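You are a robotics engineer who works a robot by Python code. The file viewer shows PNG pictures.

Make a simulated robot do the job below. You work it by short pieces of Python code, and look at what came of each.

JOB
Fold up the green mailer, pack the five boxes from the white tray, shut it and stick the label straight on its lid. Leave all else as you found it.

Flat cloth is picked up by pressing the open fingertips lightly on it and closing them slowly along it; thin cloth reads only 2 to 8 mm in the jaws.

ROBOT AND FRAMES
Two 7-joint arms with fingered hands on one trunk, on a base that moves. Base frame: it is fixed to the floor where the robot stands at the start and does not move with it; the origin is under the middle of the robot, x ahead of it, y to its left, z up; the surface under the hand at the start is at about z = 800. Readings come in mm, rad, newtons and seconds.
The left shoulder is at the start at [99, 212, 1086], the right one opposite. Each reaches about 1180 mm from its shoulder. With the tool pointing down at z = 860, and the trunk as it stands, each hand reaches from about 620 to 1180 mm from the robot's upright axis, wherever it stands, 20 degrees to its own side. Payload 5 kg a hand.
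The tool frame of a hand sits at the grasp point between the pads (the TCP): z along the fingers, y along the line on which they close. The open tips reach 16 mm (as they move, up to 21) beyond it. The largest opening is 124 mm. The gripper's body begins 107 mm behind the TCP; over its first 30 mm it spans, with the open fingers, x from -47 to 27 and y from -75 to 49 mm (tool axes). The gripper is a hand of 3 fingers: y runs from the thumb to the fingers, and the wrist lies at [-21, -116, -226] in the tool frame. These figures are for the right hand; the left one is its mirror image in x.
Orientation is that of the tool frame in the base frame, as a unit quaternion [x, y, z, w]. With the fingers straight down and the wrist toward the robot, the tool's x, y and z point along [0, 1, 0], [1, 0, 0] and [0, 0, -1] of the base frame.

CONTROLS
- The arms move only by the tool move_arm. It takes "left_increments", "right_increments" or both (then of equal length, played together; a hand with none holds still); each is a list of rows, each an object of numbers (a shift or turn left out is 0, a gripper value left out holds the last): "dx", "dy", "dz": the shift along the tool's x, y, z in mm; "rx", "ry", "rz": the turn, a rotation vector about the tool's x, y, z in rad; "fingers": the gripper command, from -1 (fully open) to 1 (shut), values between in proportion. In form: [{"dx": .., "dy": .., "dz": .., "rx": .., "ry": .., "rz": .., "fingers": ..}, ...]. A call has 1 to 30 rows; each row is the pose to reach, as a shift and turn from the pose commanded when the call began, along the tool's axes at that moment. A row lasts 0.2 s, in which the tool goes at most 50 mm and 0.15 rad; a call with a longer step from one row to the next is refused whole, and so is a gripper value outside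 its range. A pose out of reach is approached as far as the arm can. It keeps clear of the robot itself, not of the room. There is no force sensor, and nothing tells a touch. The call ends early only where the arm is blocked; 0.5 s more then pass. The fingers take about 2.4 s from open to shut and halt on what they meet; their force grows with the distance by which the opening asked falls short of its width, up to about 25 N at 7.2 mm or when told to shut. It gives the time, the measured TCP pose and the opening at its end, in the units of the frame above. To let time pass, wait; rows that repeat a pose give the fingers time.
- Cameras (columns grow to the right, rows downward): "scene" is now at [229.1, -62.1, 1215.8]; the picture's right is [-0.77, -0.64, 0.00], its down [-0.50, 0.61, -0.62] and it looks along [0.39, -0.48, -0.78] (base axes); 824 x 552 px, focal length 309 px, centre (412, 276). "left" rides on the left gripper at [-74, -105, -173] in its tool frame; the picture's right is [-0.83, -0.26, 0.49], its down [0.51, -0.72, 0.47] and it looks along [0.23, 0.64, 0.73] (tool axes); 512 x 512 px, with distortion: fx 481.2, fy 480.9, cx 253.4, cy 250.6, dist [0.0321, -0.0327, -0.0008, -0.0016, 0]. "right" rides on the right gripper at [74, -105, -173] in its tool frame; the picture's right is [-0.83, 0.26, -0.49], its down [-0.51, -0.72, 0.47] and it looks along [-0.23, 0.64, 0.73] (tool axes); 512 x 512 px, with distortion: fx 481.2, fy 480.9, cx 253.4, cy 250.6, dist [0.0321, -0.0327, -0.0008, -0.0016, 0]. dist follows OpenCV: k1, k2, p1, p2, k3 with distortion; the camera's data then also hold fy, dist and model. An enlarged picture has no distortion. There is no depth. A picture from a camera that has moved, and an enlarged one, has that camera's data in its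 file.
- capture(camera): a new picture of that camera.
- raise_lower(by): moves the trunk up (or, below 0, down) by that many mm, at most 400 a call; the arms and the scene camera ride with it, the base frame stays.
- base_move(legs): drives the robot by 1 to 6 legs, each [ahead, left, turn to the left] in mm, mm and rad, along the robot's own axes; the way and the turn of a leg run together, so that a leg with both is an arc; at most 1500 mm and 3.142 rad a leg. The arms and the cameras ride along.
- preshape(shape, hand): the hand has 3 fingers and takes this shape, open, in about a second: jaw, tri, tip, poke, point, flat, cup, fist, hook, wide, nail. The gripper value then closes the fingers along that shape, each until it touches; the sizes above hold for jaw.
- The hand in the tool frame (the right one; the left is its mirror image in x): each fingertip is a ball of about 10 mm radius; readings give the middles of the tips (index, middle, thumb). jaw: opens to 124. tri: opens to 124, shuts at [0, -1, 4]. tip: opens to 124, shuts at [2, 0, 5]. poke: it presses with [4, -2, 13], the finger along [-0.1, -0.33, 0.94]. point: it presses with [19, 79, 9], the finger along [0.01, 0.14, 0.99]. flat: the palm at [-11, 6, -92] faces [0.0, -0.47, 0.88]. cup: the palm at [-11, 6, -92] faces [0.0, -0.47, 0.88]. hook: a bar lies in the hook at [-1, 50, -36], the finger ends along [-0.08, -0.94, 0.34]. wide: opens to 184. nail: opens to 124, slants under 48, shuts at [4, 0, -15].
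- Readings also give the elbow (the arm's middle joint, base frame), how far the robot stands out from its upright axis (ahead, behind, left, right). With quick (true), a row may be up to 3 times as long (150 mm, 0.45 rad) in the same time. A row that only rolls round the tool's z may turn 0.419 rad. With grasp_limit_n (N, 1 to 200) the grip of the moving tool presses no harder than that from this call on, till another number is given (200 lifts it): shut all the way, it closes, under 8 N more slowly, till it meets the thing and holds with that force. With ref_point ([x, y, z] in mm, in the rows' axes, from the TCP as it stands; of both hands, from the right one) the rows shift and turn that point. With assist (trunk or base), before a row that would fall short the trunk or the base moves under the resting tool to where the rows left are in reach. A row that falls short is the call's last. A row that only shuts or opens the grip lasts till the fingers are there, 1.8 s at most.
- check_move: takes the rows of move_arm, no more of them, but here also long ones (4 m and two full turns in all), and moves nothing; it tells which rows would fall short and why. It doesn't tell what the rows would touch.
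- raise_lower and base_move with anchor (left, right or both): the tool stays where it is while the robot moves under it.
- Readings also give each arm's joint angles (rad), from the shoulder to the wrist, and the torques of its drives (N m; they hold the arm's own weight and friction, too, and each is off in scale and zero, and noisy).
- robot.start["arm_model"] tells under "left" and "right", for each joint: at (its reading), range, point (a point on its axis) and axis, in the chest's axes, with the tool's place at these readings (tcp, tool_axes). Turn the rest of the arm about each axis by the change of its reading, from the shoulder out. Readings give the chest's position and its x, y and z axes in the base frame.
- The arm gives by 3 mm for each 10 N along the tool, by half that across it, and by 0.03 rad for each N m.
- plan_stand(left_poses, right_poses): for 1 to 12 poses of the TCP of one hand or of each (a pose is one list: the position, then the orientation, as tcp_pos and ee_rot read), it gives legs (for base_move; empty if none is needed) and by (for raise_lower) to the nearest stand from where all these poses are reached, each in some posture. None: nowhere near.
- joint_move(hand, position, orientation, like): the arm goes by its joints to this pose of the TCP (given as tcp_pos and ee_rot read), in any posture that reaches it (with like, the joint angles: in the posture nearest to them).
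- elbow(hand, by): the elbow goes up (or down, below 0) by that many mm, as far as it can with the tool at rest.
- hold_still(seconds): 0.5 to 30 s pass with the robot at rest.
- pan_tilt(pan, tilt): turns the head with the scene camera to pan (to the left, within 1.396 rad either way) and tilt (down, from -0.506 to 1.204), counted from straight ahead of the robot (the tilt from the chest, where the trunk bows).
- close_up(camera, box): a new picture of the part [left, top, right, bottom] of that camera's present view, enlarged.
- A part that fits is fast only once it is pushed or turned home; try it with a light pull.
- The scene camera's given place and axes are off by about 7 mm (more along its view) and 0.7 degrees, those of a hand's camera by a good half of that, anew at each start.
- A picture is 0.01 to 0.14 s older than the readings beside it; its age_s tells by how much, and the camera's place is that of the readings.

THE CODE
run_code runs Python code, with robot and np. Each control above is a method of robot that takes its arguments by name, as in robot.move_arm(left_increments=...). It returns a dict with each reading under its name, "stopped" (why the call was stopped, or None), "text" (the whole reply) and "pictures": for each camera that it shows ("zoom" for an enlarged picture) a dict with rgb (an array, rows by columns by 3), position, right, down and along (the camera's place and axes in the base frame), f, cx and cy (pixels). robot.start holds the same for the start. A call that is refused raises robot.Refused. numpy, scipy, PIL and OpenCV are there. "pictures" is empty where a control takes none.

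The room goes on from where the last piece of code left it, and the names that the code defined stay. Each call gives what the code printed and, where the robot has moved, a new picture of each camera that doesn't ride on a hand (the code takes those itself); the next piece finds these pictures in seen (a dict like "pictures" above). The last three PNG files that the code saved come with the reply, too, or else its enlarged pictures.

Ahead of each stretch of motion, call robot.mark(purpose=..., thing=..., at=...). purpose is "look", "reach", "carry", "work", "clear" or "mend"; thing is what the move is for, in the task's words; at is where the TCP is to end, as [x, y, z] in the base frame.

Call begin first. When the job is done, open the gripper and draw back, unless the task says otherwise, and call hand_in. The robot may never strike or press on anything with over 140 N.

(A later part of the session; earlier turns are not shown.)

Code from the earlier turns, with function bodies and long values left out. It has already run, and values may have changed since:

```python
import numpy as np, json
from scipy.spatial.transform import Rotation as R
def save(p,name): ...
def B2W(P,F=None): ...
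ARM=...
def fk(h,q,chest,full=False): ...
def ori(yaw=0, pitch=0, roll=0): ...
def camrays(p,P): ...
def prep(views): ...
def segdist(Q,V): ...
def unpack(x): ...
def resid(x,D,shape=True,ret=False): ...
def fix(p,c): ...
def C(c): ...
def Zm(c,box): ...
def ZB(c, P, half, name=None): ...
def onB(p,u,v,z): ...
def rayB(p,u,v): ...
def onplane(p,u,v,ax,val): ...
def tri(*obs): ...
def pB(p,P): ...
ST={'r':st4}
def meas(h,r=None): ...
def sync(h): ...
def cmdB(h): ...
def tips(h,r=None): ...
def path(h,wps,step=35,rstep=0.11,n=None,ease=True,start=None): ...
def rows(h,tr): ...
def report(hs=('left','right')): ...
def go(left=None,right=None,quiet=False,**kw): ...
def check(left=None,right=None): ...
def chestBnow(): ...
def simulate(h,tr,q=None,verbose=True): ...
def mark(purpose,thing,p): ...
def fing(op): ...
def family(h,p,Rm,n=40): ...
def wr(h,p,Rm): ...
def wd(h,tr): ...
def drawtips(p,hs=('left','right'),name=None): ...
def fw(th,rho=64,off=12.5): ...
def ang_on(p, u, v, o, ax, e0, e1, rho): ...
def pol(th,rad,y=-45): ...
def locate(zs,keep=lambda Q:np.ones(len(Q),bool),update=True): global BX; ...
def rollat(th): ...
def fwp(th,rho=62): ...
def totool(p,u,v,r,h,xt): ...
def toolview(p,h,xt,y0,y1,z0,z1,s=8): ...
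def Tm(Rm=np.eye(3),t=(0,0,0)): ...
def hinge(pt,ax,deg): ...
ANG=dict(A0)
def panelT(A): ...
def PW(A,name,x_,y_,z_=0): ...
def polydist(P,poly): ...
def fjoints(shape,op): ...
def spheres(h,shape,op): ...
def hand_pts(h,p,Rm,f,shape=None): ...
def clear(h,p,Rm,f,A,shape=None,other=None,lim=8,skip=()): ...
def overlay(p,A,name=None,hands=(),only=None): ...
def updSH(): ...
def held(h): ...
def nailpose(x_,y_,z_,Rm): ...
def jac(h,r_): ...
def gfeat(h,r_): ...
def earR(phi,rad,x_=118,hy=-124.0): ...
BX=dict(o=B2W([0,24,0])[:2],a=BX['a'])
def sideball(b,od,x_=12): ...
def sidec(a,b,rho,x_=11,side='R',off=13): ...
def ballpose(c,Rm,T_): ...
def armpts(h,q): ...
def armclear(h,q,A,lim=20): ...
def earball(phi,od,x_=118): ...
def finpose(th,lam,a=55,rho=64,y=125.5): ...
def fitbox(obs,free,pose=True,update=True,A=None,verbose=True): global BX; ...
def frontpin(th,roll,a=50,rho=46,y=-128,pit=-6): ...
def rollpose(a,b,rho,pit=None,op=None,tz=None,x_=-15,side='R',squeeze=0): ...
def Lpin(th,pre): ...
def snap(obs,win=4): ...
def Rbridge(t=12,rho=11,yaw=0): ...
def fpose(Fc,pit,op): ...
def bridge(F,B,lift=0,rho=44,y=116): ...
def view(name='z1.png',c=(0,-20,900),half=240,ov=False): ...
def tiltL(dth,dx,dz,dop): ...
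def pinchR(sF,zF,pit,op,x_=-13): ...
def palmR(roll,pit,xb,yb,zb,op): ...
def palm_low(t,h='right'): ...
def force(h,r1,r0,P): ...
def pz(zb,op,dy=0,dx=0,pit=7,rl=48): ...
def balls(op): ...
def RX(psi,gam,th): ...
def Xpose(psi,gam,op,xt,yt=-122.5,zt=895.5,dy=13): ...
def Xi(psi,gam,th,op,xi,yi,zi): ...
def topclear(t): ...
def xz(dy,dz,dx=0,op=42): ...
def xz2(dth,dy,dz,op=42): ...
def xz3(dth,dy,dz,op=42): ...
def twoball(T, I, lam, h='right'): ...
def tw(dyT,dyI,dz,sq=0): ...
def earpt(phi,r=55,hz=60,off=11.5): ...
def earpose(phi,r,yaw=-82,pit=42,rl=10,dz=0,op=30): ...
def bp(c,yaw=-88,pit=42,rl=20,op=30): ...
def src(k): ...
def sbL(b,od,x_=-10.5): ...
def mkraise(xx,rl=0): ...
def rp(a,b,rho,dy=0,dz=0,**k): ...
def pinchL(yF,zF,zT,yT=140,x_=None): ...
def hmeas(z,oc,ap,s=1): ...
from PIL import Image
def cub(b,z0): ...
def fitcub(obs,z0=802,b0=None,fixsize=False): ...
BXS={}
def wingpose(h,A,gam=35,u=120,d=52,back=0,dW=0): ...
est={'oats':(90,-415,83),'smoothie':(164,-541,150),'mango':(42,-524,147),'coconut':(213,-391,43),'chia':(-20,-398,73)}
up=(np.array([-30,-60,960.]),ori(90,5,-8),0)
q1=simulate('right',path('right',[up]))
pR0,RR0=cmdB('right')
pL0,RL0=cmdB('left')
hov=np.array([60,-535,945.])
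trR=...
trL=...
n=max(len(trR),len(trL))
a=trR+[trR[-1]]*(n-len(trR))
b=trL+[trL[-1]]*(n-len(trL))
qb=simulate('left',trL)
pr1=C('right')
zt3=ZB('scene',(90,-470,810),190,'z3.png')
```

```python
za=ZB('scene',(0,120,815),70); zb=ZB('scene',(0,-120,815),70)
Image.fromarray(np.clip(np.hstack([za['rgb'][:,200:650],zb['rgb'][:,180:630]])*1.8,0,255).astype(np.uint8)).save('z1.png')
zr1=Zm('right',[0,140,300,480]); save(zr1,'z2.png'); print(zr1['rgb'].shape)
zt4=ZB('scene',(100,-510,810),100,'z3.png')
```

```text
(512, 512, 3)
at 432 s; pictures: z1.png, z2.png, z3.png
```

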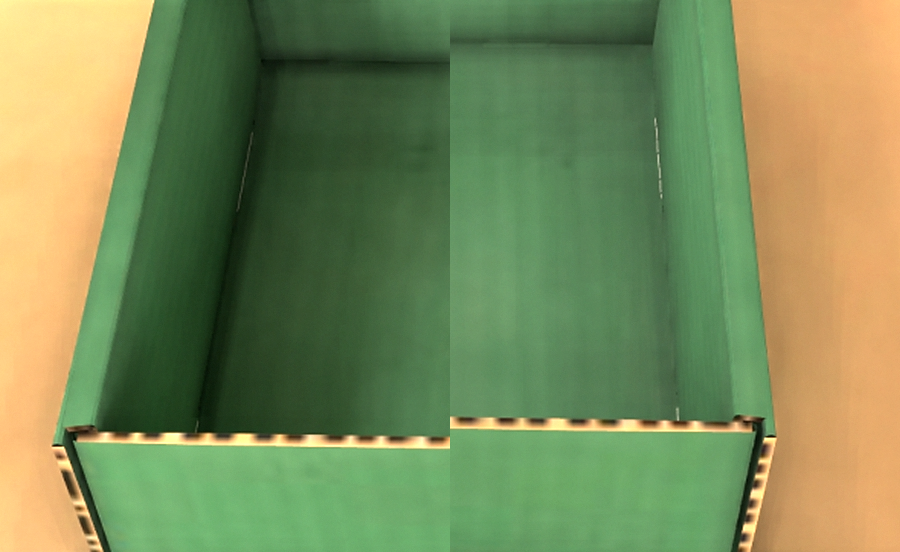

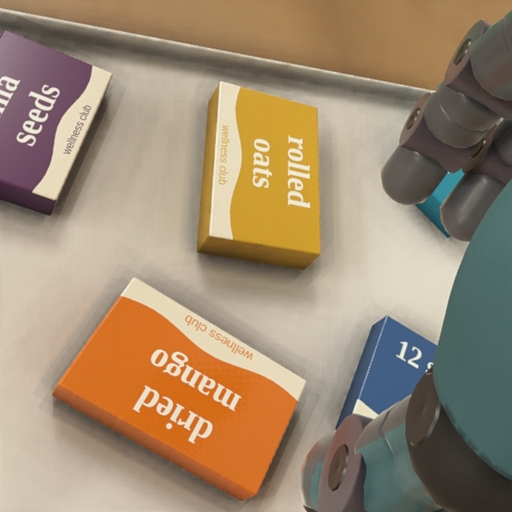

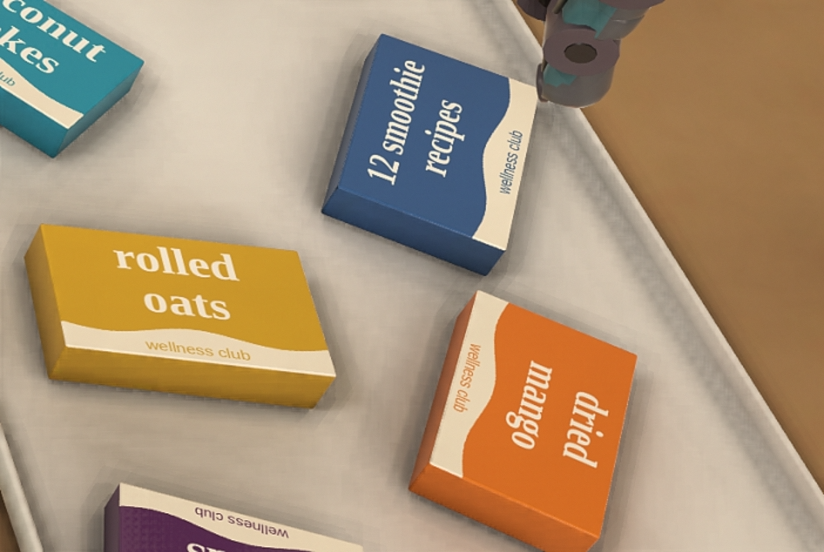

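```python
OS={'smoothie':[(zt4,[(381,34),(537,87),(504,250),(336,187)],[(321,212),(487,275)])],
'oats':[(zt4,[(41,224),(300,252),(335,374),(66,345)],[(24,258),(51,379),(315,408)])],
'mango':[(zt4,[(477,290),(637,355),(599,545),(430,461)],[(410,488)])],
'coconut':[(zt3,[(229,97),(326,155),(286,190),(188,130)],[(280,204),(186,146)])],
'chia':[(zt3,[(313,374),(438,397),(444,475),(314,440)],[(305,386),(306,452),(436,487)])]}
OR={'oats':[(zr1,[(219,81),(318,108),(320,255),(209,236)],[(197,251),(303,268)])],
'mango':[(zr1,[(135,278),(305,381),(256,494),(53,389)],[])],
'chia':[(zr1,[(111,73),(56,200),(6,31)],[(51,214)])]}
for k,o in OS.items():
    b,e=fitcub(o); BXS[k]=b; print(k,b[:2].round(1),round(np.degrees(b[2])%180,1),b[3:].round(1),round(e,2))
    if k in OR:
        b2,e=fitcub(OR[k],b0=b,fixsize=(k=='mango')); print('    R',b2[:2].round(1),round(np.degrees(b2[2])%180,1),b2[3:].round(1),round(e,2))
print('smoothie corner',onB(zr1,386,316,820).round(1),onB(zt4,336,187,820).round(1),tri((zr1,386,316),(zt4,336,187)))
for a,b in [((219,81),(66,345)),((318,108),(41,224)),((320,255),(300,252)),((209,236),(335,374)),((135,278),(430,461)),((305,381),(477,290)),((256,494),(637,355)),((53,389),(599,545))]:
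    print(tri((zr1,*a),(zt4,*b)),onB(zr1,*a,820).round(1),onB(zt4,*b,820).round(1))
print('rim',[onB(zt3,u,v,816).round(0).tolist() for u,v in [(175,135),(290,480),(520,125),(735,475),(200,89),(480,91),(330,503),(720,505)]],[onB(zr1,u,v,816).round(0).tolist() for u,v in [(100,25),(400,88)]])
```

```text
smoothie [ 165.6 -541.9] 150.0 [95.3 57.6 14.1] 0.25
oats [  80.9 -416.2] 83.5 [89.9 54.6 19.3] 0.39
    R [  81.1 -411.9] 83.1 [90.3 56.  18.2] 0.34
mango [  40.1 -524.2] 147.8 [89.  52.3 13.8] 0.64
    R [  38.5 -519.7] 148.3 [89.  52.3 13.8] 0.78
coconut [ 213.3 -391.8] 43.4 [83.4 55.3 15.7] 0.69
chia [ -27.3 -401.2] 74.5 [74.3 51.9 15.2] 1.02
    R [ -28.9 -395.9] 73.3 [75.4 48.8 13.5] 0.02
smoothie corner [ 136.  -491.5  820. ] [ 135.5 -490.   820. ] (array([ 136.8, -491. ,  818.6]), [0.1, 0.1])
(array([  56.9, -366.7,  824. ]), [0.0, 0.0]) [  58.4 -363.5  820. ] [  59.9 -368.8  820. ]
(array([ 112.3, -373.4,  823.7]), [0.6, 0.6]) [ 115.1 -370.2  820. ] [ 114.5 -375.3  820. ]
(array([ 101. , -462.5,  824.3]), [0.5, 0.5]) [ 103.8 -460.3  820. ] [ 104.  -465.4  820. ]
(array([  47. , -455.4,  823.8]), [0.2, 0.2]) [  48.1 -453.7  820. ] [  50. -458.  820.]
(array([  14.7, -475.8,  821. ]), [0.1, 0.1]) [  15.  -475.4  820. ] [  15.2 -476.6  820. ]
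(array([  87.7, -521.9,  820.6]), [0.1, 0.1]) [  87.9 -521.7  820. ] [  88.2 -522.4  820. ]
(array([  60.5, -565.5,  820.9]), [0.2, 0.2]) [  61.  -565.3  820. ] [  61.  -566.2  820. ]
(array([ -14.5, -519.9,  818.1]), [0.0, 0.0]) [ -14.8 -520.4  820. ] [ -15.6 -518.4  820. ]
rim [[221.0, -332.0, 816.0], [-68.0, -337.0, 816.0], [240.0, -604.0, 816.0], [-58.0, -604.0, 816.0], [274.0, -363.0, 816.0], [278.0, -588.0, 816.0], [-82.0, -356.0, 816.0], [-78.0, -584.0, 816.0]] [[-0.0, -338.0, 816.0], [178.0, -341.0, 816.0]]
at 432 s; pictures: none, as the robot has not moved
```

```python
for k,o in OS.items():
    b,e=fitcub(o,z0=805.5 if k!='smoothie' else 804.5); BXS[k]=b; print(k,b[:2].round(1),round(np.degrees(b[2])%180,1),b[3:].round(1))
print(pB(zr1,tips('right')).round(0))
def gpose(k,yaw0,sh=0,z=819):
    b=BXS[k]; a=np.degrees(b[2])%180; yaw=min([(a+90)%360,(a-90)%360],key=lambda v:abs(v-yaw0)); Rm=ori(yaw,1.5,0)
    # sh: shift along tool x; contact centre lies 2 mm to the -x side of the TCP
    p=np.array([b[0],b[1],z])+Rm[:,0]*(sh+1.5)*[1,1,0]; return p,Rm
pG,RG=gpose('smoothie',60,4); print(pG)
tr=path('right',[(pG+[-18,0,62],RG,fing(74)),(pG+[0,0,22],RG,fing(73))],step=35,ease=False)+[(pG+[0,0,9],RG,fing(73)),(pG+[0,0,2],RG,fing(73)),(pG,RG,fing(73))]
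mark('reach','12 smoothie recipes box',pG)
r0=ST['r']; go(right=tr)
save(C('right'),'z1.png'); ZB('scene',pG,70,'z2.png');
```

```text
smoothie [ 163.3 -539.9] 150.0 [94.9 57.3 14.1]
oats [  78.2 -414.1] 83.5 [89.4 54.3 19.2]
mango [  37.7 -521.5] 147.8 [88.5 52.  13.8]
coconut [ 209.9 -389.8] 43.4 [83.  54.9 15.6]
chia [ -29.3 -399.2] 74.5 [73.8 51.6 15.1]
[[411. 182.]
 [469. 220.]
 [349. 484.]]
[ 158.57687204 -537.15486622  819.        ]
R tcp [ 156.9 -537.7  822.5] err [-1.7 -0.5  3.5] rot err [-0.    -0.005  0.002] open 74.6 elbow [-325. -645. 1107.]
   tips [[173.6, -492.0, 818.7], [193.4, -505.9, 819.3], [133.6, -578.2, 817.5]] q [1.178, 1.033, -0.833, 1.19, -1.311, 1.122, 1.967]
at 434 s; pictures: scene, z1.png, z2.png
```

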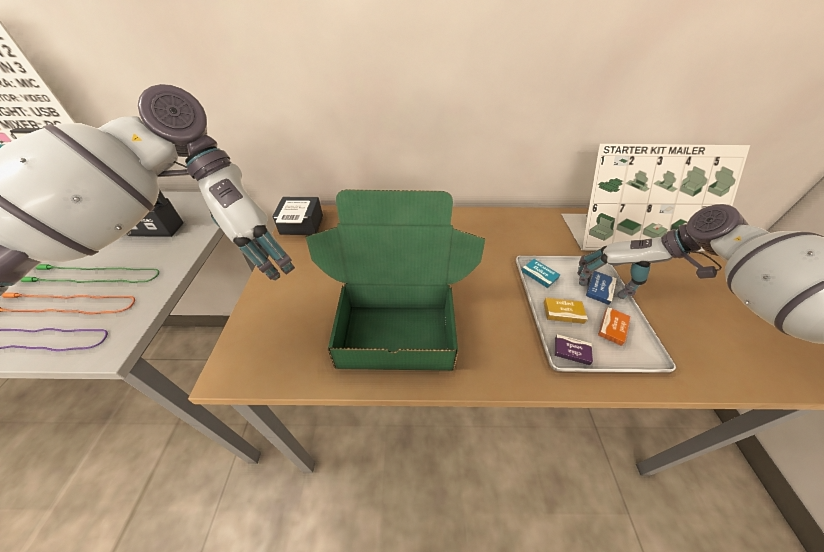

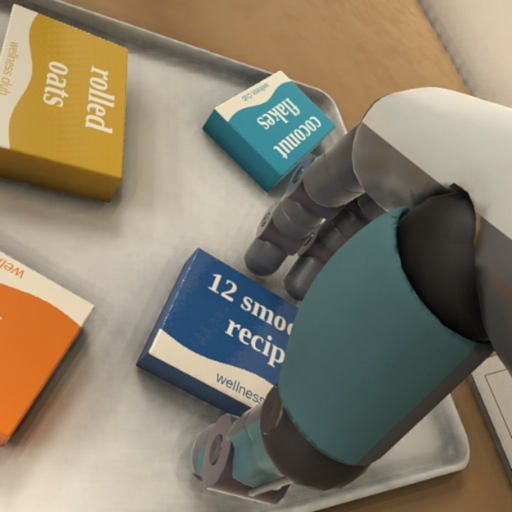

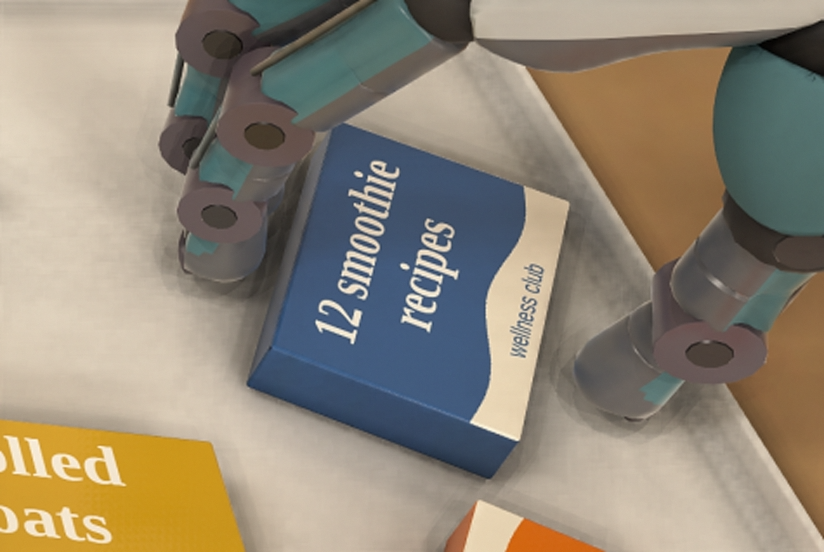

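```python
r0=ST['r']; pG2=pG+[0.5,0,-4.5]
go(right=[(pG2,RG,fing(70)),(pG2,RG,fing(66))],quiet=True); r1=ST['r']; report(['right']); print(force('right',r1,r0,pG2))
go(right=[(pG2,RG,1)],grasp_limit_n=12)
ZB('scene',pG,70,'z2.png'); save(C('right'),'z1.png')
```

```text
R tcp [ 158.4 -537.   821.4] err [-0.7  0.1  6.9] rot err [-0.006 -0.002  0.   ] open 64.8 elbow [-322. -643. 1109.]
   tips [[173.2, -494.9, 817.5], [193.3, -507.9, 817.6], [137.1, -572.7, 816.5]] q [1.182, 1.028, -0.836, 1.185, -1.318, 1.122, 1.969]
(array([-1.1, -1.3, -5.9]), array([-1.7,  0.5,  0.5,  0.1,  0.1, -0. , -0.1]))
R tcp [ 156.6 -538.   820.6] err [-2.5 -0.8  6.1] rot err [-0.008 -0.    -0.002] open 51.9 elbow [-321. -641. 1110.]
   tips [[165.2, -507.1, 815.9], [186.8, -518.3, 816.1], [135.8, -575.3, 815.9]] q [1.182, 1.03, -0.838, 1.187, -1.321, 1.122, 1.97]
at 437 s; pictures: scene, z2.png, z1.png
```

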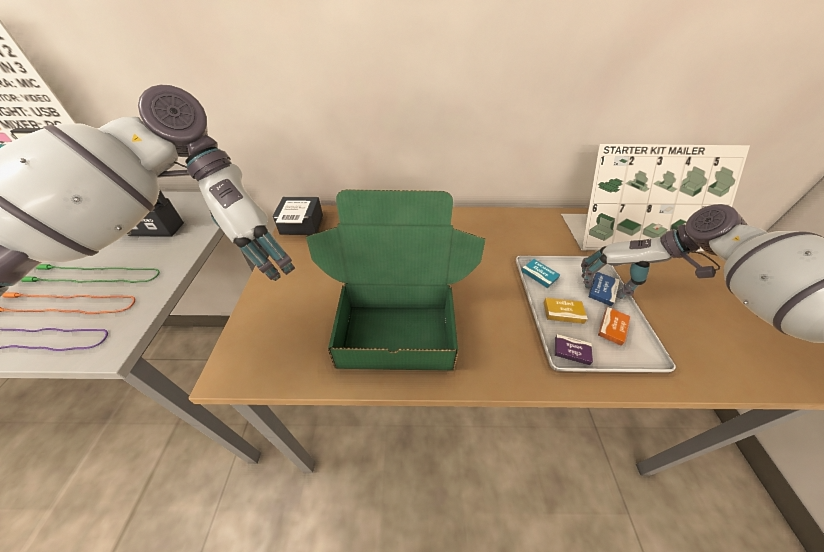

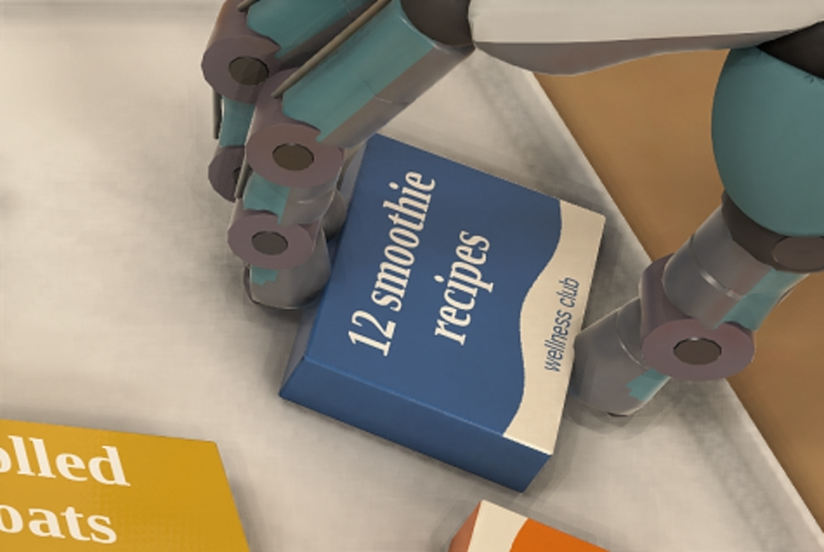

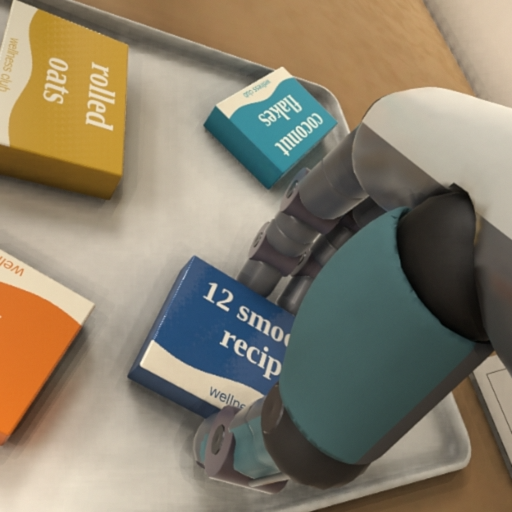

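```python
zs=view('z2.png',c=(0,0,880),half=200)
BXold=dict(BX); WB={k:(B2W(np.r_[b[:2],0.]),b[2]+BX['a']) for k,b in BXS.items()}
F_,A_=fitbox([(zs,'SL',(-85.3,209.5),(210,377)),(zs,'SL',(-85.3,128.5),(231,433)),(zs,'SR',(-85.3,-209.5),(599,383)),(zs,'SR',(-85.3,-128.5),(586,439)),(zs,'SL',(85.3,209.5),(252,186)),(zs,'SR',(85.3,-209.5),(580,191)),(zs,'WL',(299,189),(144,38)),(zs,'WR',(299,-189),(682,44))],['lid'],update=False)
pH=np.array([0,-46,905.]); RPk=ori(90,1.5,0)
tr=[(pG2+[0,0,8],RG,1),(pG2+[0,0,22],RG,1)]+path('right',[(pG2+[-8,12,62],RG,1),(np.array([50,-340,930.]),ori(75,1.5,0),1),(np.array([3,-110,935.]),ori(87,1.5,0),1),(pH,RPk,1)],step=40,start=(pG2+[0,0,22],RG,1))
print(len(tr),[(i,c) for i,t in enumerate(tr[3:]) for c in [clear('right',t[0],t[1],fing(56),ANG,lim=15)] if c])
mark('carry','12 smoothie recipes box into the mailer',[0,-48,820])
go(right=tr)
pr2=C('right'); save(pr2,'z1.png'); zs2=view('z3.png',c=(0,-20,860),half=130)
```

```text
pose [2.2 2.1] 0.53 from start [ 3.2 24. ] -0.5 {'lid': -0.9} res [0.5 1.4 0.3 0.9 1.2 1.1 1.1 0.4]
18 []
R tcp [-2.000e-01 -4.480e+01  9.062e+02] err [-0.2  1.2  1.2] rot err [-0.002 -0.002 -0.006] open 50.2 elbow [-222. -529. 1059.]
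   tips [[-9.7, -13.5, 901.9], [14.9, -13.8, 902.5], [-1.0, -86.2, 902.3]] q [1.293, 0.71, -1.054, 1.925, -1.698, 1.178, 2.595]
at 441 s; pictures: scene, z2.png, z1.png, z3.png
```

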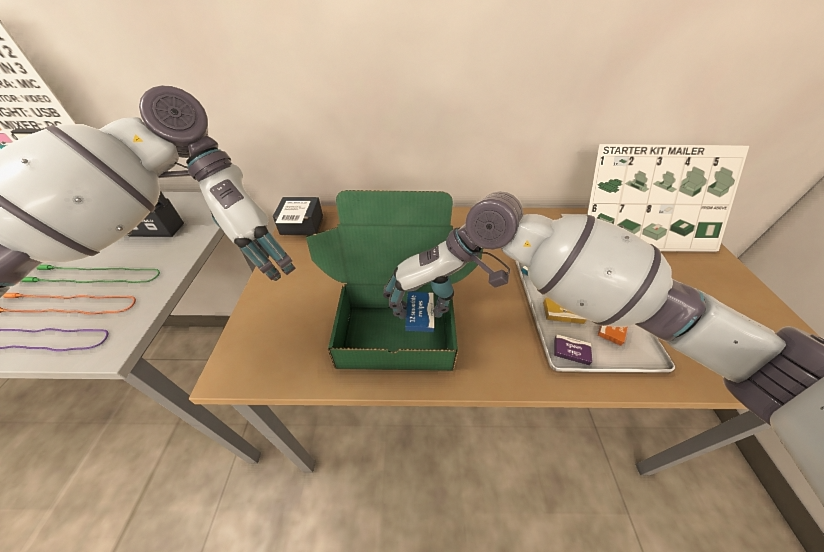

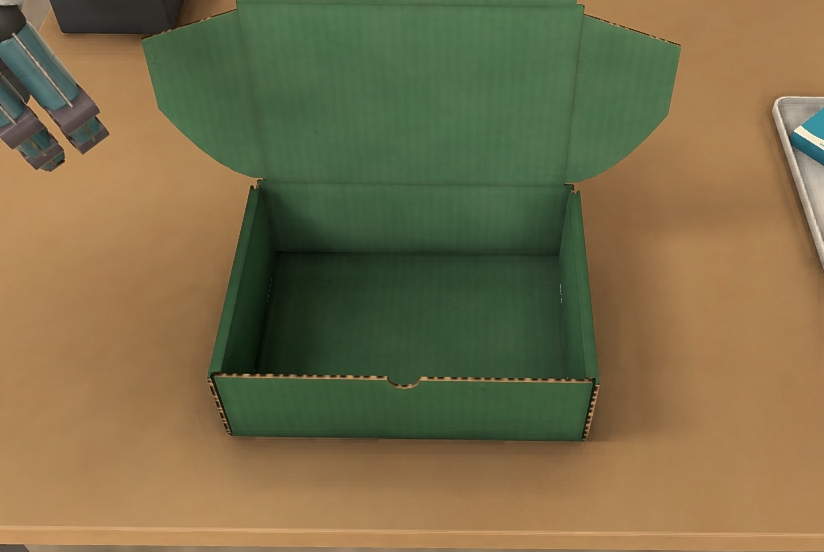

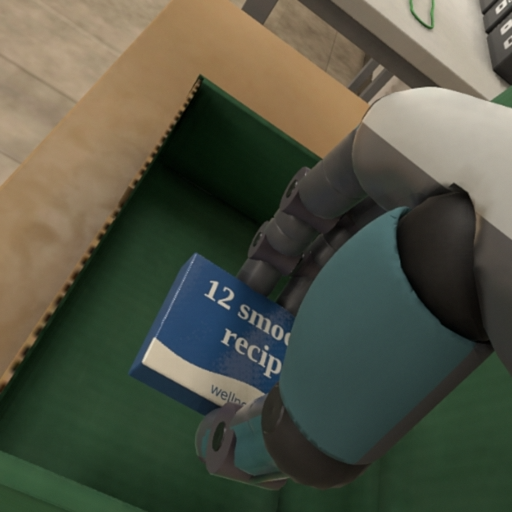

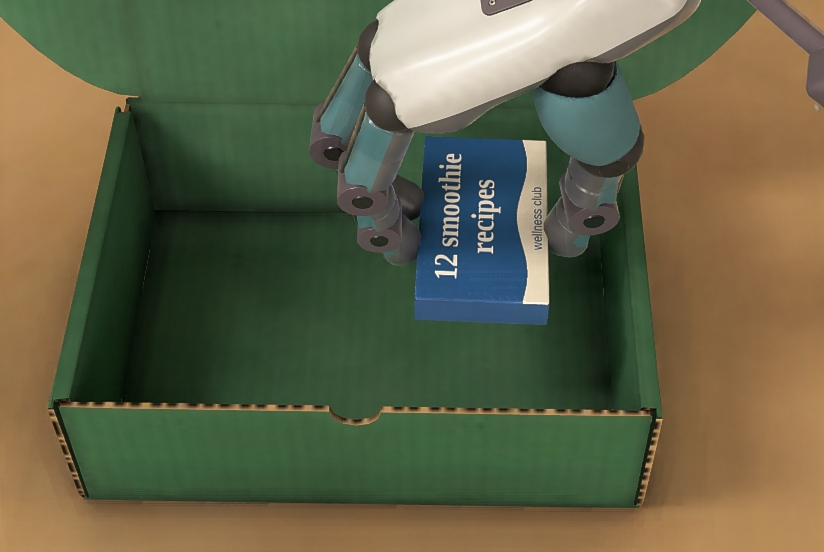

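```python
pP=np.array([2,-42,817.]); 
r0=ST['r']
tr=path('right',[(pP+[0,0,14],RPk,1)],step=26,ease=False)+[(pP+[0,0,5],RPk,1),(pP,RPk,1)]
go(right=tr); print(force('right',ST['r'],r0,pP))
mark('clear','12 smoothie recipes box',pP+[0,0,110])
go(right=[(pP,RPk,fing(70))],quiet=True)
pG,RG=gpose('oats',170,0,z=818); print(pG)
f=fing(72)
tr=path('right',[(pP+[0,0,45],RPk,f),(pP+[-4,-8,100],ori(92,1.5,0),f),(np.array([-10,-190,935.]),ori(112,1.5,0),f),(np.array([35,-350,915.]),ori(155,1.5,0),f),(pG+[0,0,50],RG,f)],step=42,rstep=0.13)
print(len(tr),[(i,c) for i,t in enumerate(tr[2:]) for c in [clear('right',*t,ANG,lim=5)] if c])
q=np.array(ST['r']['right_joint angles']); bad=[]
for t in tr: q=simulate('right',[t],q,verbose=False); bad+=[armclear('right',q,ANG,25)]
print([ (i,b) for i,b in enumerate(bad) if b]); trO=tr; r=check(right=tr)
```

```text
R tcp [  2.5 -41.4 819.4] err [0.5 0.6 2.4] rot err [-0.001 -0.004 -0.006] open 50.3 elbow [-238. -522. 1029.]
   tips [[-7.0, -10.0, 815.0], [17.6, -10.3, 815.7], [1.8, -82.8, 815.5]] q [1.208, 0.686, -1.103, 1.836, -1.758, 1.084, 2.503]
(array([-0.9,  0.2, -2.5]), array([ 0.1,  0.4,  0. , -0.8,  0.2, -0. , -0. ]))
[  78.06688504 -415.59641117  818.        ]
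16 []
[]
check 16 every row is in reach
right fingertips at the last pose, as now bent (base frame): [[335.0, -720.0, 867.0], [346.0, -699.0, 866.0], [426.0, -756.0, 865.0]]
at 444 s; pictures: scene
```

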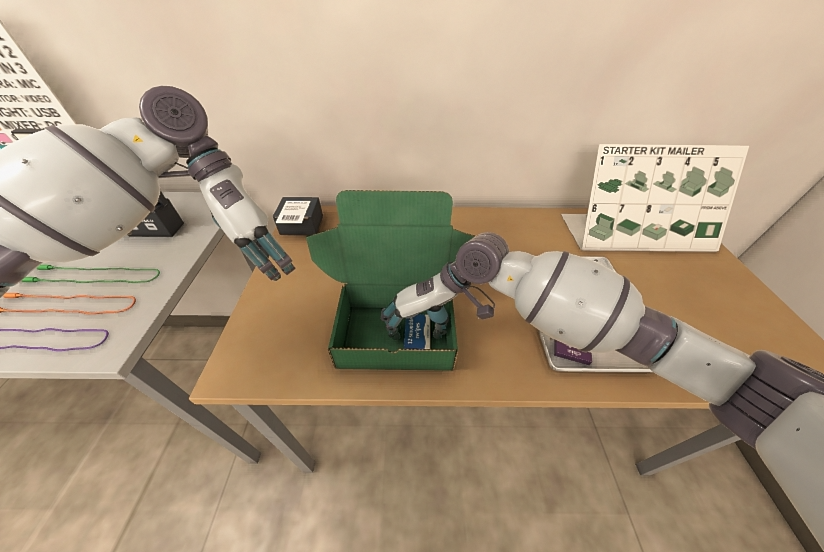

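```python
mark('reach','rolled oats box',pG)
tr=path('right',[(pP+[0,0,45],RPk,f),(pP+[-4,-8,100],ori(92,1.5,0),f),(np.array([-10,-190,935.]),ori(112,1.5,0),f),(np.array([35,-350,915.]),ori(155,1.5,0),f),(pG+[0,0,48],RG,f)],step=42,rstep=0.13,ease=False)
tr=[(pP+[0,0,14],RPk,f)]+tr+[(pG+[0,0,dz],RG,f) for dz in (24,10,3,0)]
go(right=tr)
save(C('right'),'z1.png'); ZB('scene',pG,70,'z2.png'); zs2=view('z3.png',c=(0,-20,860),half=130)
```

```text
R tcp [  77.  -415.6  821.4] err [-1.1  0.   3.4] rot err [-0.001 -0.007 -0.003] open 72.9 elbow [-191. -567. 1187.]
   tips [[30.0, -418.8, 817.5], [32.5, -395.0, 816.9], [123.7, -421.3, 816.3]] q [1.688, 0.813, -1.632, 1.239, -1.312, 1.819, 0.574]
at 449 s; pictures: scene, z1.png, z2.png, z3.png
```

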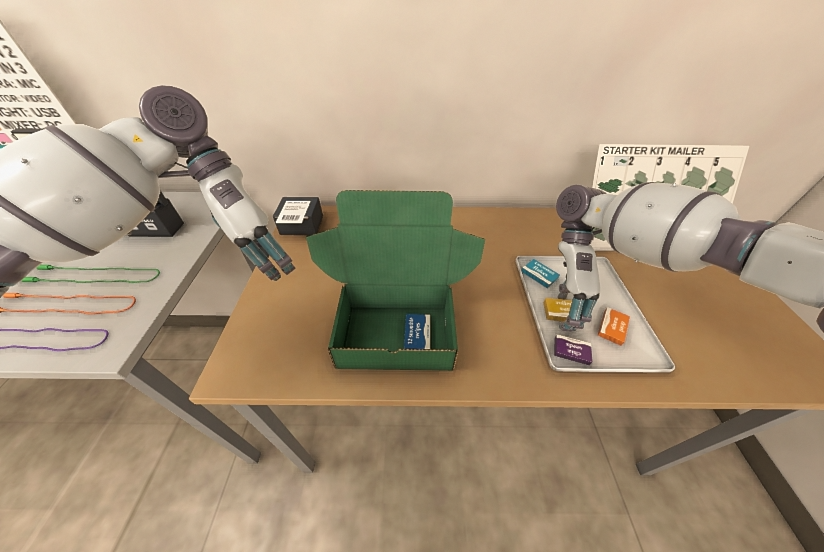

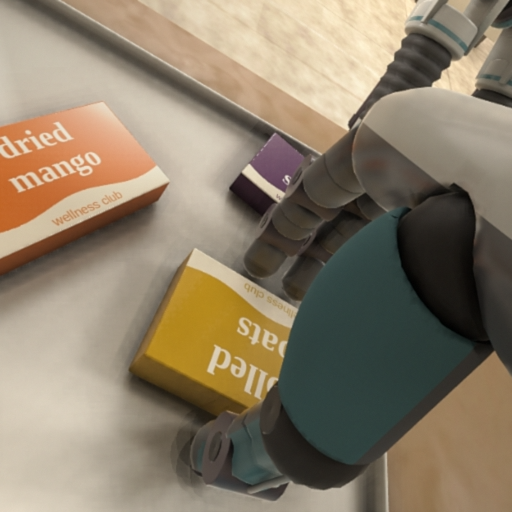

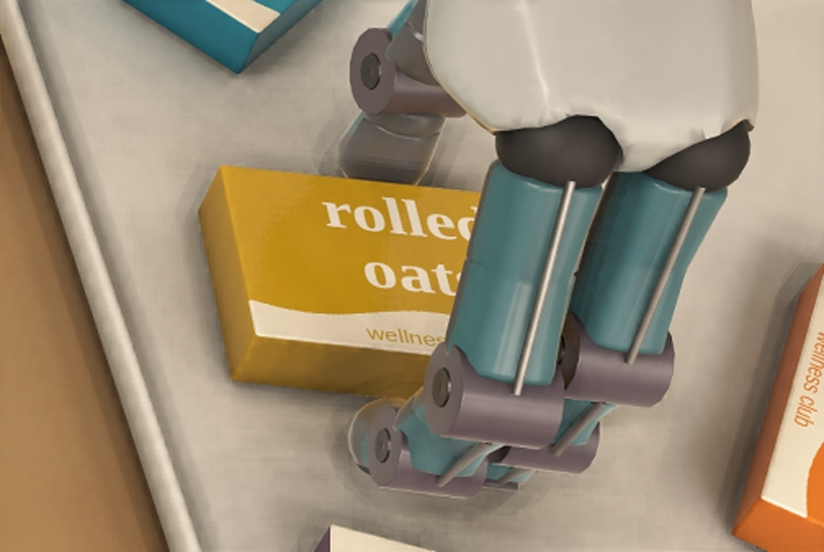

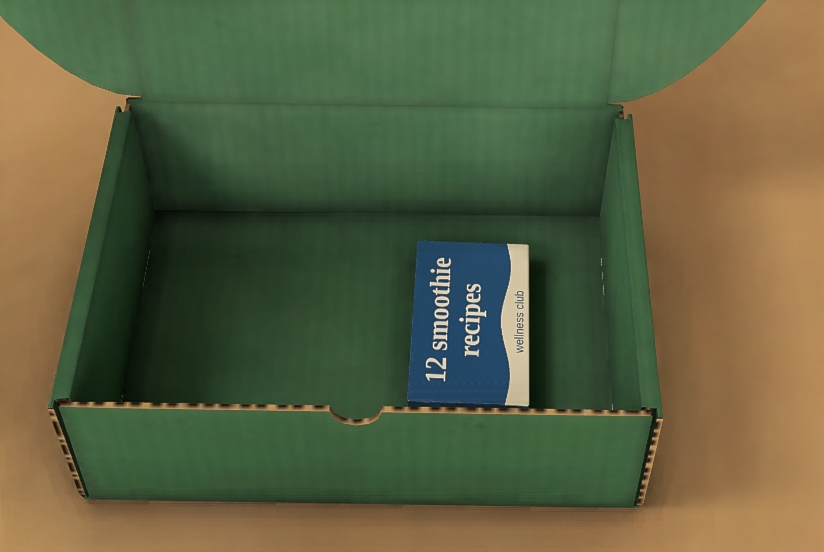

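```python
print([onB(zs2,u,v,816.6).round(1).tolist() for u,v in [(417,240),(529,244),(529,404),(409,402)]])
go(right=[(pG+[0,0,1],RG,1)],grasp_limit_n=12)
assert 46<ST['r']['right_opening']<60
pH=np.array([4,40,900.])
tr=[(pG+[0,0,8],RG,1),(pG+[0,0,24],RG,1)]+path('right',[(pG+[-6,10,62],ori(169,1.5,0),1),(np.array([25,-320,925.]),ori(145,1.5,0),1),(np.array([-12,-170,938.]),ori(110,1.5,0),1),(np.array([0,0,930.]),ori(92,1.5,0),1),(pH,RPk,1)],step=42,rstep=0.13,start=(pG+[0,0,24],RG,1))
bad=[(i,c) for i,t in enumerate(tr[3:]) for c in [clear('right',t[0],t[1],fing(56),ANG,other=(*meas('left'),fing(44)),lim=10)] if c]
q=np.array(ST['r']['right_joint angles'])
for i,t in enumerate(tr):
    q=simulate('right',[t],q,verbose=False); c=armclear('right',q,ANG,20)
    if c: bad.append((i,c))
print(len(tr),bad); assert not bad
mark('carry','rolled oats box into the mailer',[4,40,819])
go(right=tr)
pr2=C('right'); save(pr2,'z1.png'); zs2=view('z3.png',c=(0,20,860),half=130)
```

```text
[[56.0, -18.6, 816.6], [55.0, -76.9, 816.6], [-39.1, -75.2, 816.6], [-39.5, -18.1, 816.6]]
R tcp [  76.7 -415.5  821.5] err [-1.3  0.1  2.5] rot err [ 0.    -0.006 -0.005] open 49.7 elbow [-191. -567. 1187.]
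   tips [[43.3, -419.7, 817.7], [45.0, -396.5, 817.0], [114.9, -420.3, 817.7]] q [1.688, 0.813, -1.632, 1.241, -1.312, 1.819, 0.574]
18 []
R tcp [  3.   40.3 901.9] err [-1.   0.3  1.9] rot err [-0.001 -0.004 -0.004] open 49.2 elbow [-132. -491. 1200.]
   tips [[-5.0, 73.1, 898.2], [18.4, 74.1, 897.6], [2.7, 1.9, 897.9]] q [1.761, 0.618, -1.656, 1.861, -1.552, 0.785, 2.742]
at 455 s; pictures: scene, z1.png, z3.png
```

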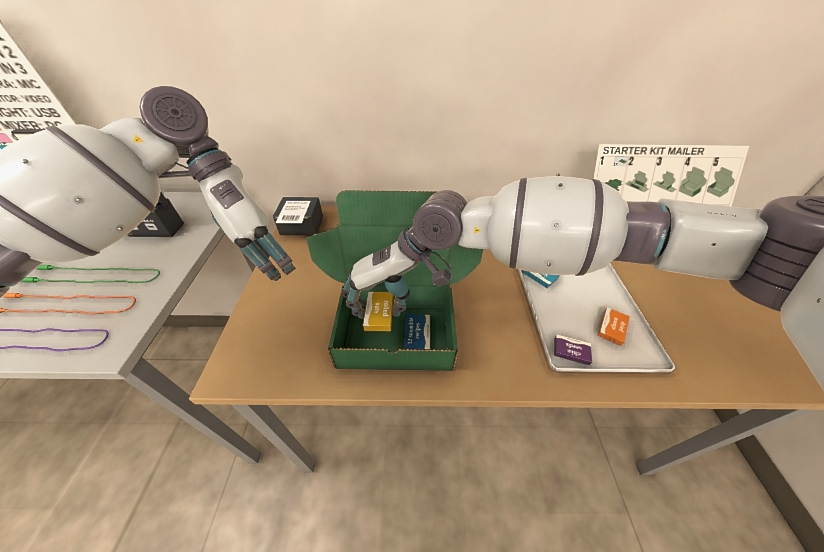

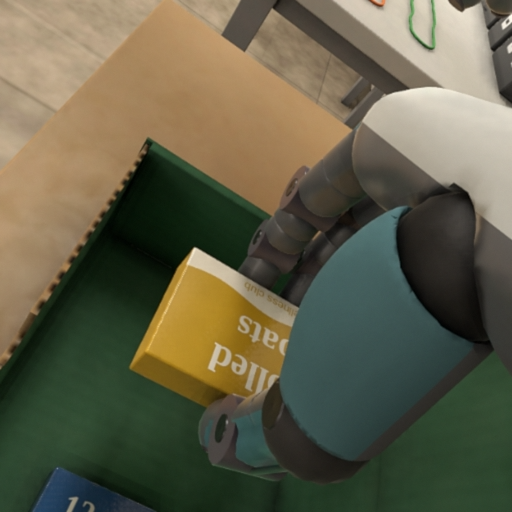

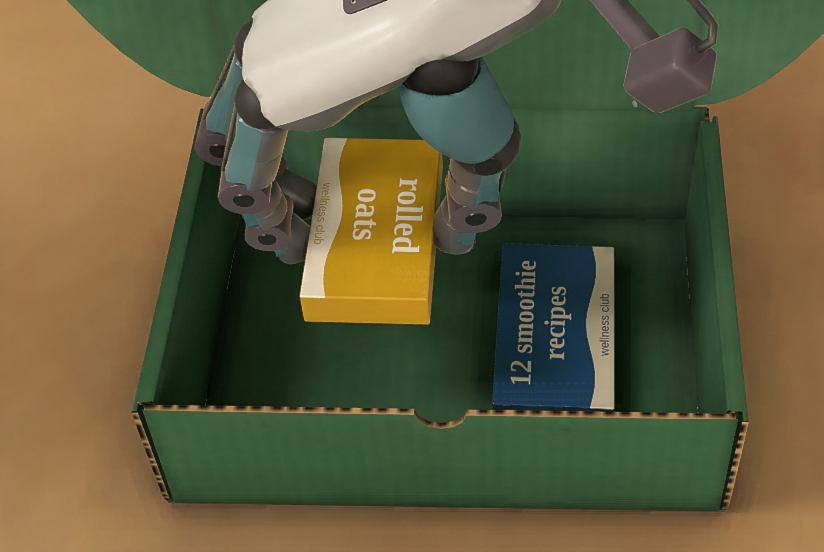

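```python
def setdown(pP,name,op):
    r0=ST['r']
    tr=path('right',[(pP+[0,0,14],RPk,1)],step=26,ease=False)+[(pP+[0,0,5],RPk,1),(pP,RPk,1)]
    assert go(right=tr); print(force('right',ST['r'],r0,pP))
    mark('clear',name,pP+[0,0,100]); assert go(right=[(pP,RPk,fing(op))],quiet=True)
def audit(tr,skip=2,fclear=None):
    bad=[(i,c) for i,t in enumerate(tr) if skip<=i for c in [clear('right',t[0],t[1],fclear or t[2],ANG,other=(*meas('left'),fing(44)),lim=3,skip=[(n,k) for n in('i2','m2','t2','i1','m1','t1') for k in ('tray','table')])] if c]
    q=np.array(ST['r']['right_joint angles'])
    for i,t in enumerate(tr):
        q=simulate('right',[t],q,verbose=False); c=armclear('right',q,ANG,15)
        if c: bad.append((i,c))
    return bad
def reach_box(pP,op,k,yaw0,sh,z,opg,name):
    pG,RG=gpose(k,yaw0,sh,z); f0=fing(op); f=fing(opg); yw=np.degrees(np.arctan2(RG[1,1],RG[0,1]))%360
    Y=lambda t:ori(90+(yw-90)*t,1.5,0)
    tr=[(pP+[0,0,14],RPk,f0)]+path('right',[(np.r_[pP[:2],872],RPk,f0),(np.array([pP[0]-4,pP[1]-8,917]),Y(0.03),f0),(np.array([-10,-190,935.]),Y(0.27),f),(np.array([0.55*pG[0]-8,min(-340,0.8*pG[1]),912.]),Y(0.8),f),(pG+[0,0,48],RG,f)],step=42,rstep=0.13,ease=False,start=(pP+[0,0,14],RPk,f0))
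    tr+=[(pG+[0,0,dz],RG,f) for dz in (24,10,3,0)]
    bad=audit(tr,3); print(len(tr),bad); assert not bad
    mark('reach',name,pG); go(right=tr); return pG,RG
pP=np.array([5,40.5,817.5]); setdown(pP,'rolled oats box',66)
pG,RG=reach_box(pP,66,'mango',58,0,817.3,68,'dried mango box')
save(C('right'),'z1.png'); ZB('scene',pG,70,'z2.png'); zs2=view('z3.png',c=(0,-20,860),half=130)
```

```text
R tcp [  5.8  41.6 818.8] err [0.8 1.1 1.3] rot err [-0.001 -0.006 -0.002] open 49.2 elbow [-136. -478. 1157.]
   tips [[-2.1, 73.3, 815.0], [21.1, 75.4, 814.5], [5.1, 4.1, 814.5]] q [1.66, 0.585, -1.696, 1.773, -1.602, 0.712, 2.676]
(array([-0.3, -0.4, -1.7]), array([-1.4,  0.1,  0.6, -0.5,  0.1,  0. , -0. ]))
21 []
Traceback (most recent call last):
  File "code218", line 21, in <module>
    pG,RG=reach_box(pP,66,'mango',58,0,817.3,68,'dried mango box')
          ~~~~~~~~~^^^^^^^^^^^^^^^^^^^^^^^^^^^^^^^^^^^^^^^^^^^^^^^
  File "code218", line 19, in reach_box
    mark('reach',name,pG); go(right=tr); return pG,RG
                           ~~^^^^^^^^^^
  File "code15", line 78, in go
    r=robot.move_arm(**{h+'_increments':rows(h,t[i:i+sz]) for h,t in trs.items()},**kw); ST['r']=r; LOG.append(r)
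Refused: row 7 steps farther than a row can; nothing moved
at 458 s; pictures: scene
```

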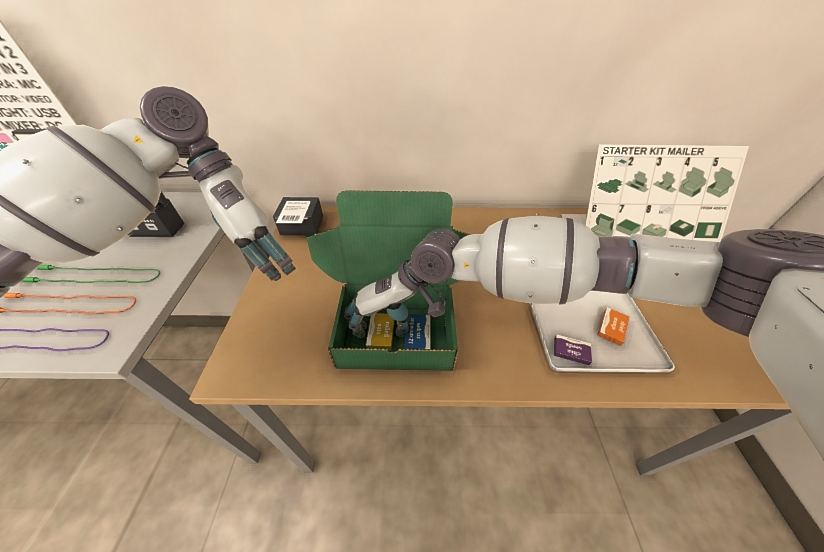

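```python
def maxstep(h,tr,start=None):
    P=[(start or cmdB(h))[:2]]+[t[:2] for t in tr]
    return max(np.linalg.norm(a[0]-b[0]) for a,b in zip(P[:-1],P[1:])),max((R.from_matrix(a[1]).inv()*R.from_matrix(b[1])).magnitude() for a,b in zip(P[:-1],P[1:]))
def pathS(h,wps,step=42,**kw):
    while True:
        tr=path(h,wps,step=step,**kw); a,b=maxstep(h,tr,kw.get('start'))
        if a<48.5 and b<0.147: return tr
        step*=0.95; kw['rstep']=kw.get('rstep',0.11)*(0.95 if b>=0.147 else 1)
def reach_box(pP,op,k,yaw0,sh,z,opg,name):
    pG,RG=gpose(k,yaw0,sh,z); f0=fing(op); f=fing(opg); yw=np.degrees(np.arctan2(RG[1,1],RG[0,1]))%360
    Y=lambda t:ori(90+(yw-90)*t,1.5,0)
    tr=[(pP+[0,0,14],RPk,f0)]+pathS('right',[(np.r_[pP[:2],875],RPk,f0),(np.array([pP[0]-4,pP[1]-8,917]),Y(0.03),f0),(np.array([-10,-190,935.]),Y(0.27),f),(np.array([0.55*pG[0]-8,min(-340,0.8*pG[1]),912.]),Y(0.8),f),(pG+[0,0,48],RG,f)],rstep=0.13,ease=False,start=(pP+[0,0,14],RPk,f0))
    tr+=[(pG+[0,0,dz],RG,f) for dz in (24,10,3,0)]
    bad=audit(tr,3); print(len(tr),bad); assert not bad
    mark('reach',name,pG); go(right=tr); return pG,RG
pG,RG=reach_box(pP,66,'mango',58,0,817.3,68,'dried mango box')
save(C('right'),'z1.png'); ZB('scene',pG,70,'z2.png'); zs2=view('z3.png',c=(0,-20,860),half=130)
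```

```text
22 []
R tcp [  34.6 -520.2  819.8] err [-1.9  0.5  2.5] rot err [-0.007  0.002 -0.003] open 67.7 elbow [-406. -709. 1231.]
   tips [[51.3, -478.7, 815.5], [70.2, -491.3, 815.9], [10.4, -558.6, 816.3]] q [1.562, 1.363, -1.606, 1.593, -1.005, 0.728, 1.995]
at 462 s; pictures: scene, z1.png, z2.png, z3.png
```

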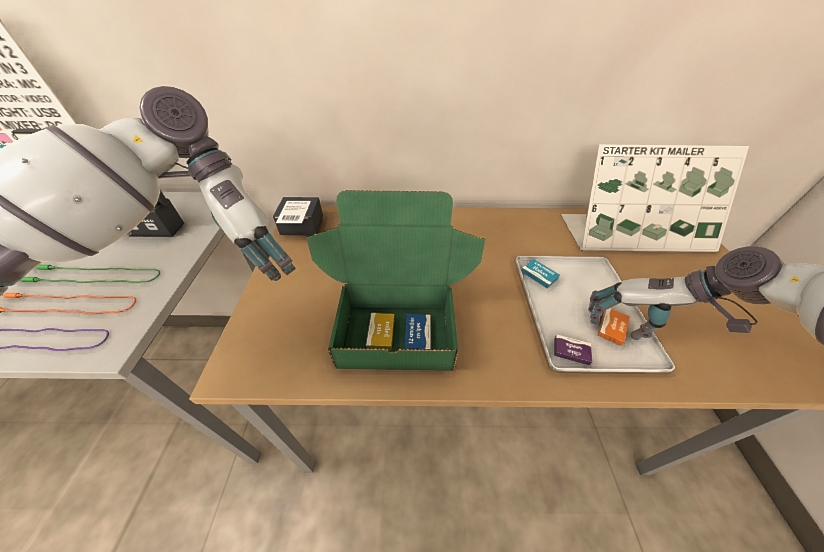

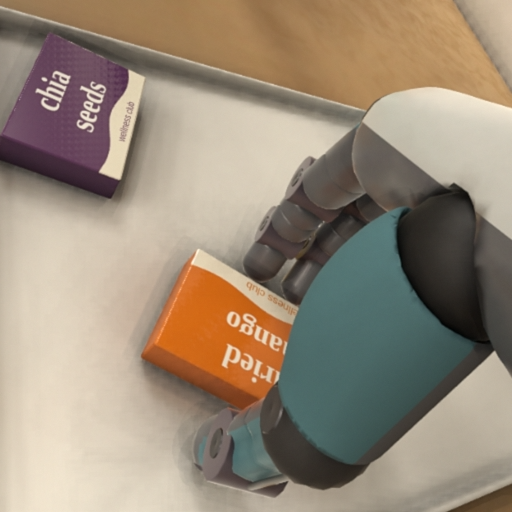

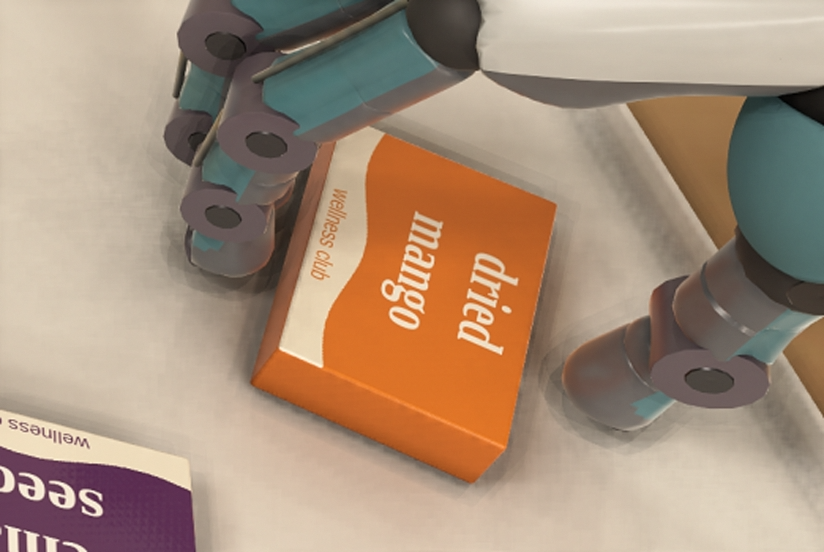

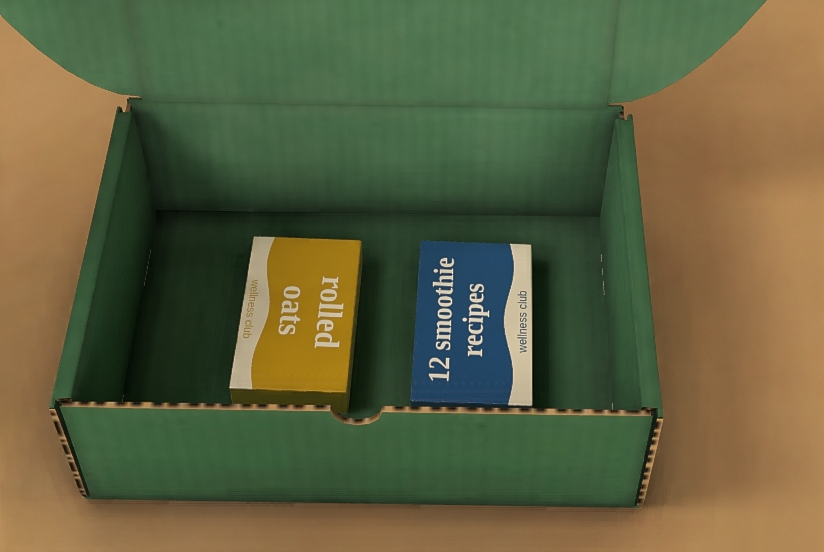

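```python
def grip_carry(pG,RG,name,tgt,zc,w):
    assert go(right=[(pG+[0,0,0.7],RG,1)],grasp_limit_n=12)
    assert w-10<ST['r']['right_opening']<w+4
    ft=np.array(ST['r']['right_fingertips']); off=((ft[0,1]+ft[1,1])/2+ft[2,1])/2
    pP=np.array([tgt[0]-2,tgt[1]-off,zc]); yw=np.degrees(np.arctan2(RG[1,1],RG[0,1]))%360; Y=lambda t:ori(90+(yw-90)*t,1.5,0)
    st=(pG+[0,0,24],RG,1)
    tr=[(pG+[0,0,8],RG,1),st]+pathS('right',[(pG+[-6,10,62],Y(0.95),1),(np.array([0.3*pG[0],-320,925.]),Y(0.62),1),(np.array([-8,min(-130,pP[1]-150),938.]),Y(0.22),1),(pP+[0,-22,0]*np.array([1,1,0])+[0,0,930-zc],Y(0.02),1),(np.r_[pP[:2],898.],RPk,1)],rstep=0.13,start=st)
    bad=audit(tr,3,fing(w)); print(len(tr),round(off,1),bad); assert not bad
    mark('carry',name+' into the mailer',pP); assert go(right=tr)
    assert ST['r']['right_opening']>w-12
    return pP
pP=grip_carry(pG,RG,'dried mango box',(8,-48.5),829.5,52)
zs2=view('z3.png',c=(0,-20,860),half=130); save(C('right'),'z1.png')
```

```text
R tcp [  34.4 -520.4  820.1] err [-2.   0.3  2.1] rot err [-0.005  0.    -0.003] open 46.6 elbow [-406. -709. 1231.]
   tips [[43.5, -489.3, 815.8], [63.8, -502.2, 817.8], [15.0, -551.2, 816.2]] q [1.562, 1.363, -1.604, 1.595, -1.002, 0.728, 1.995]
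17 -2.8 []
R tcp [  6.4 -45.8 900. ] err [ 0.4 -0.   2. ] rot err [-0.003 -0.002 -0.002] open 45.1 elbow [-172. -553. 1205.]
   tips [[-2.5, -14.7, 895.8], [21.3, -14.7, 895.7], [6.4, -82.2, 896.1]] q [1.745, 0.778, -1.646, 1.902, -1.457, 0.805, 2.58]
at 468 s; pictures: scene, z3.png, z1.png
```

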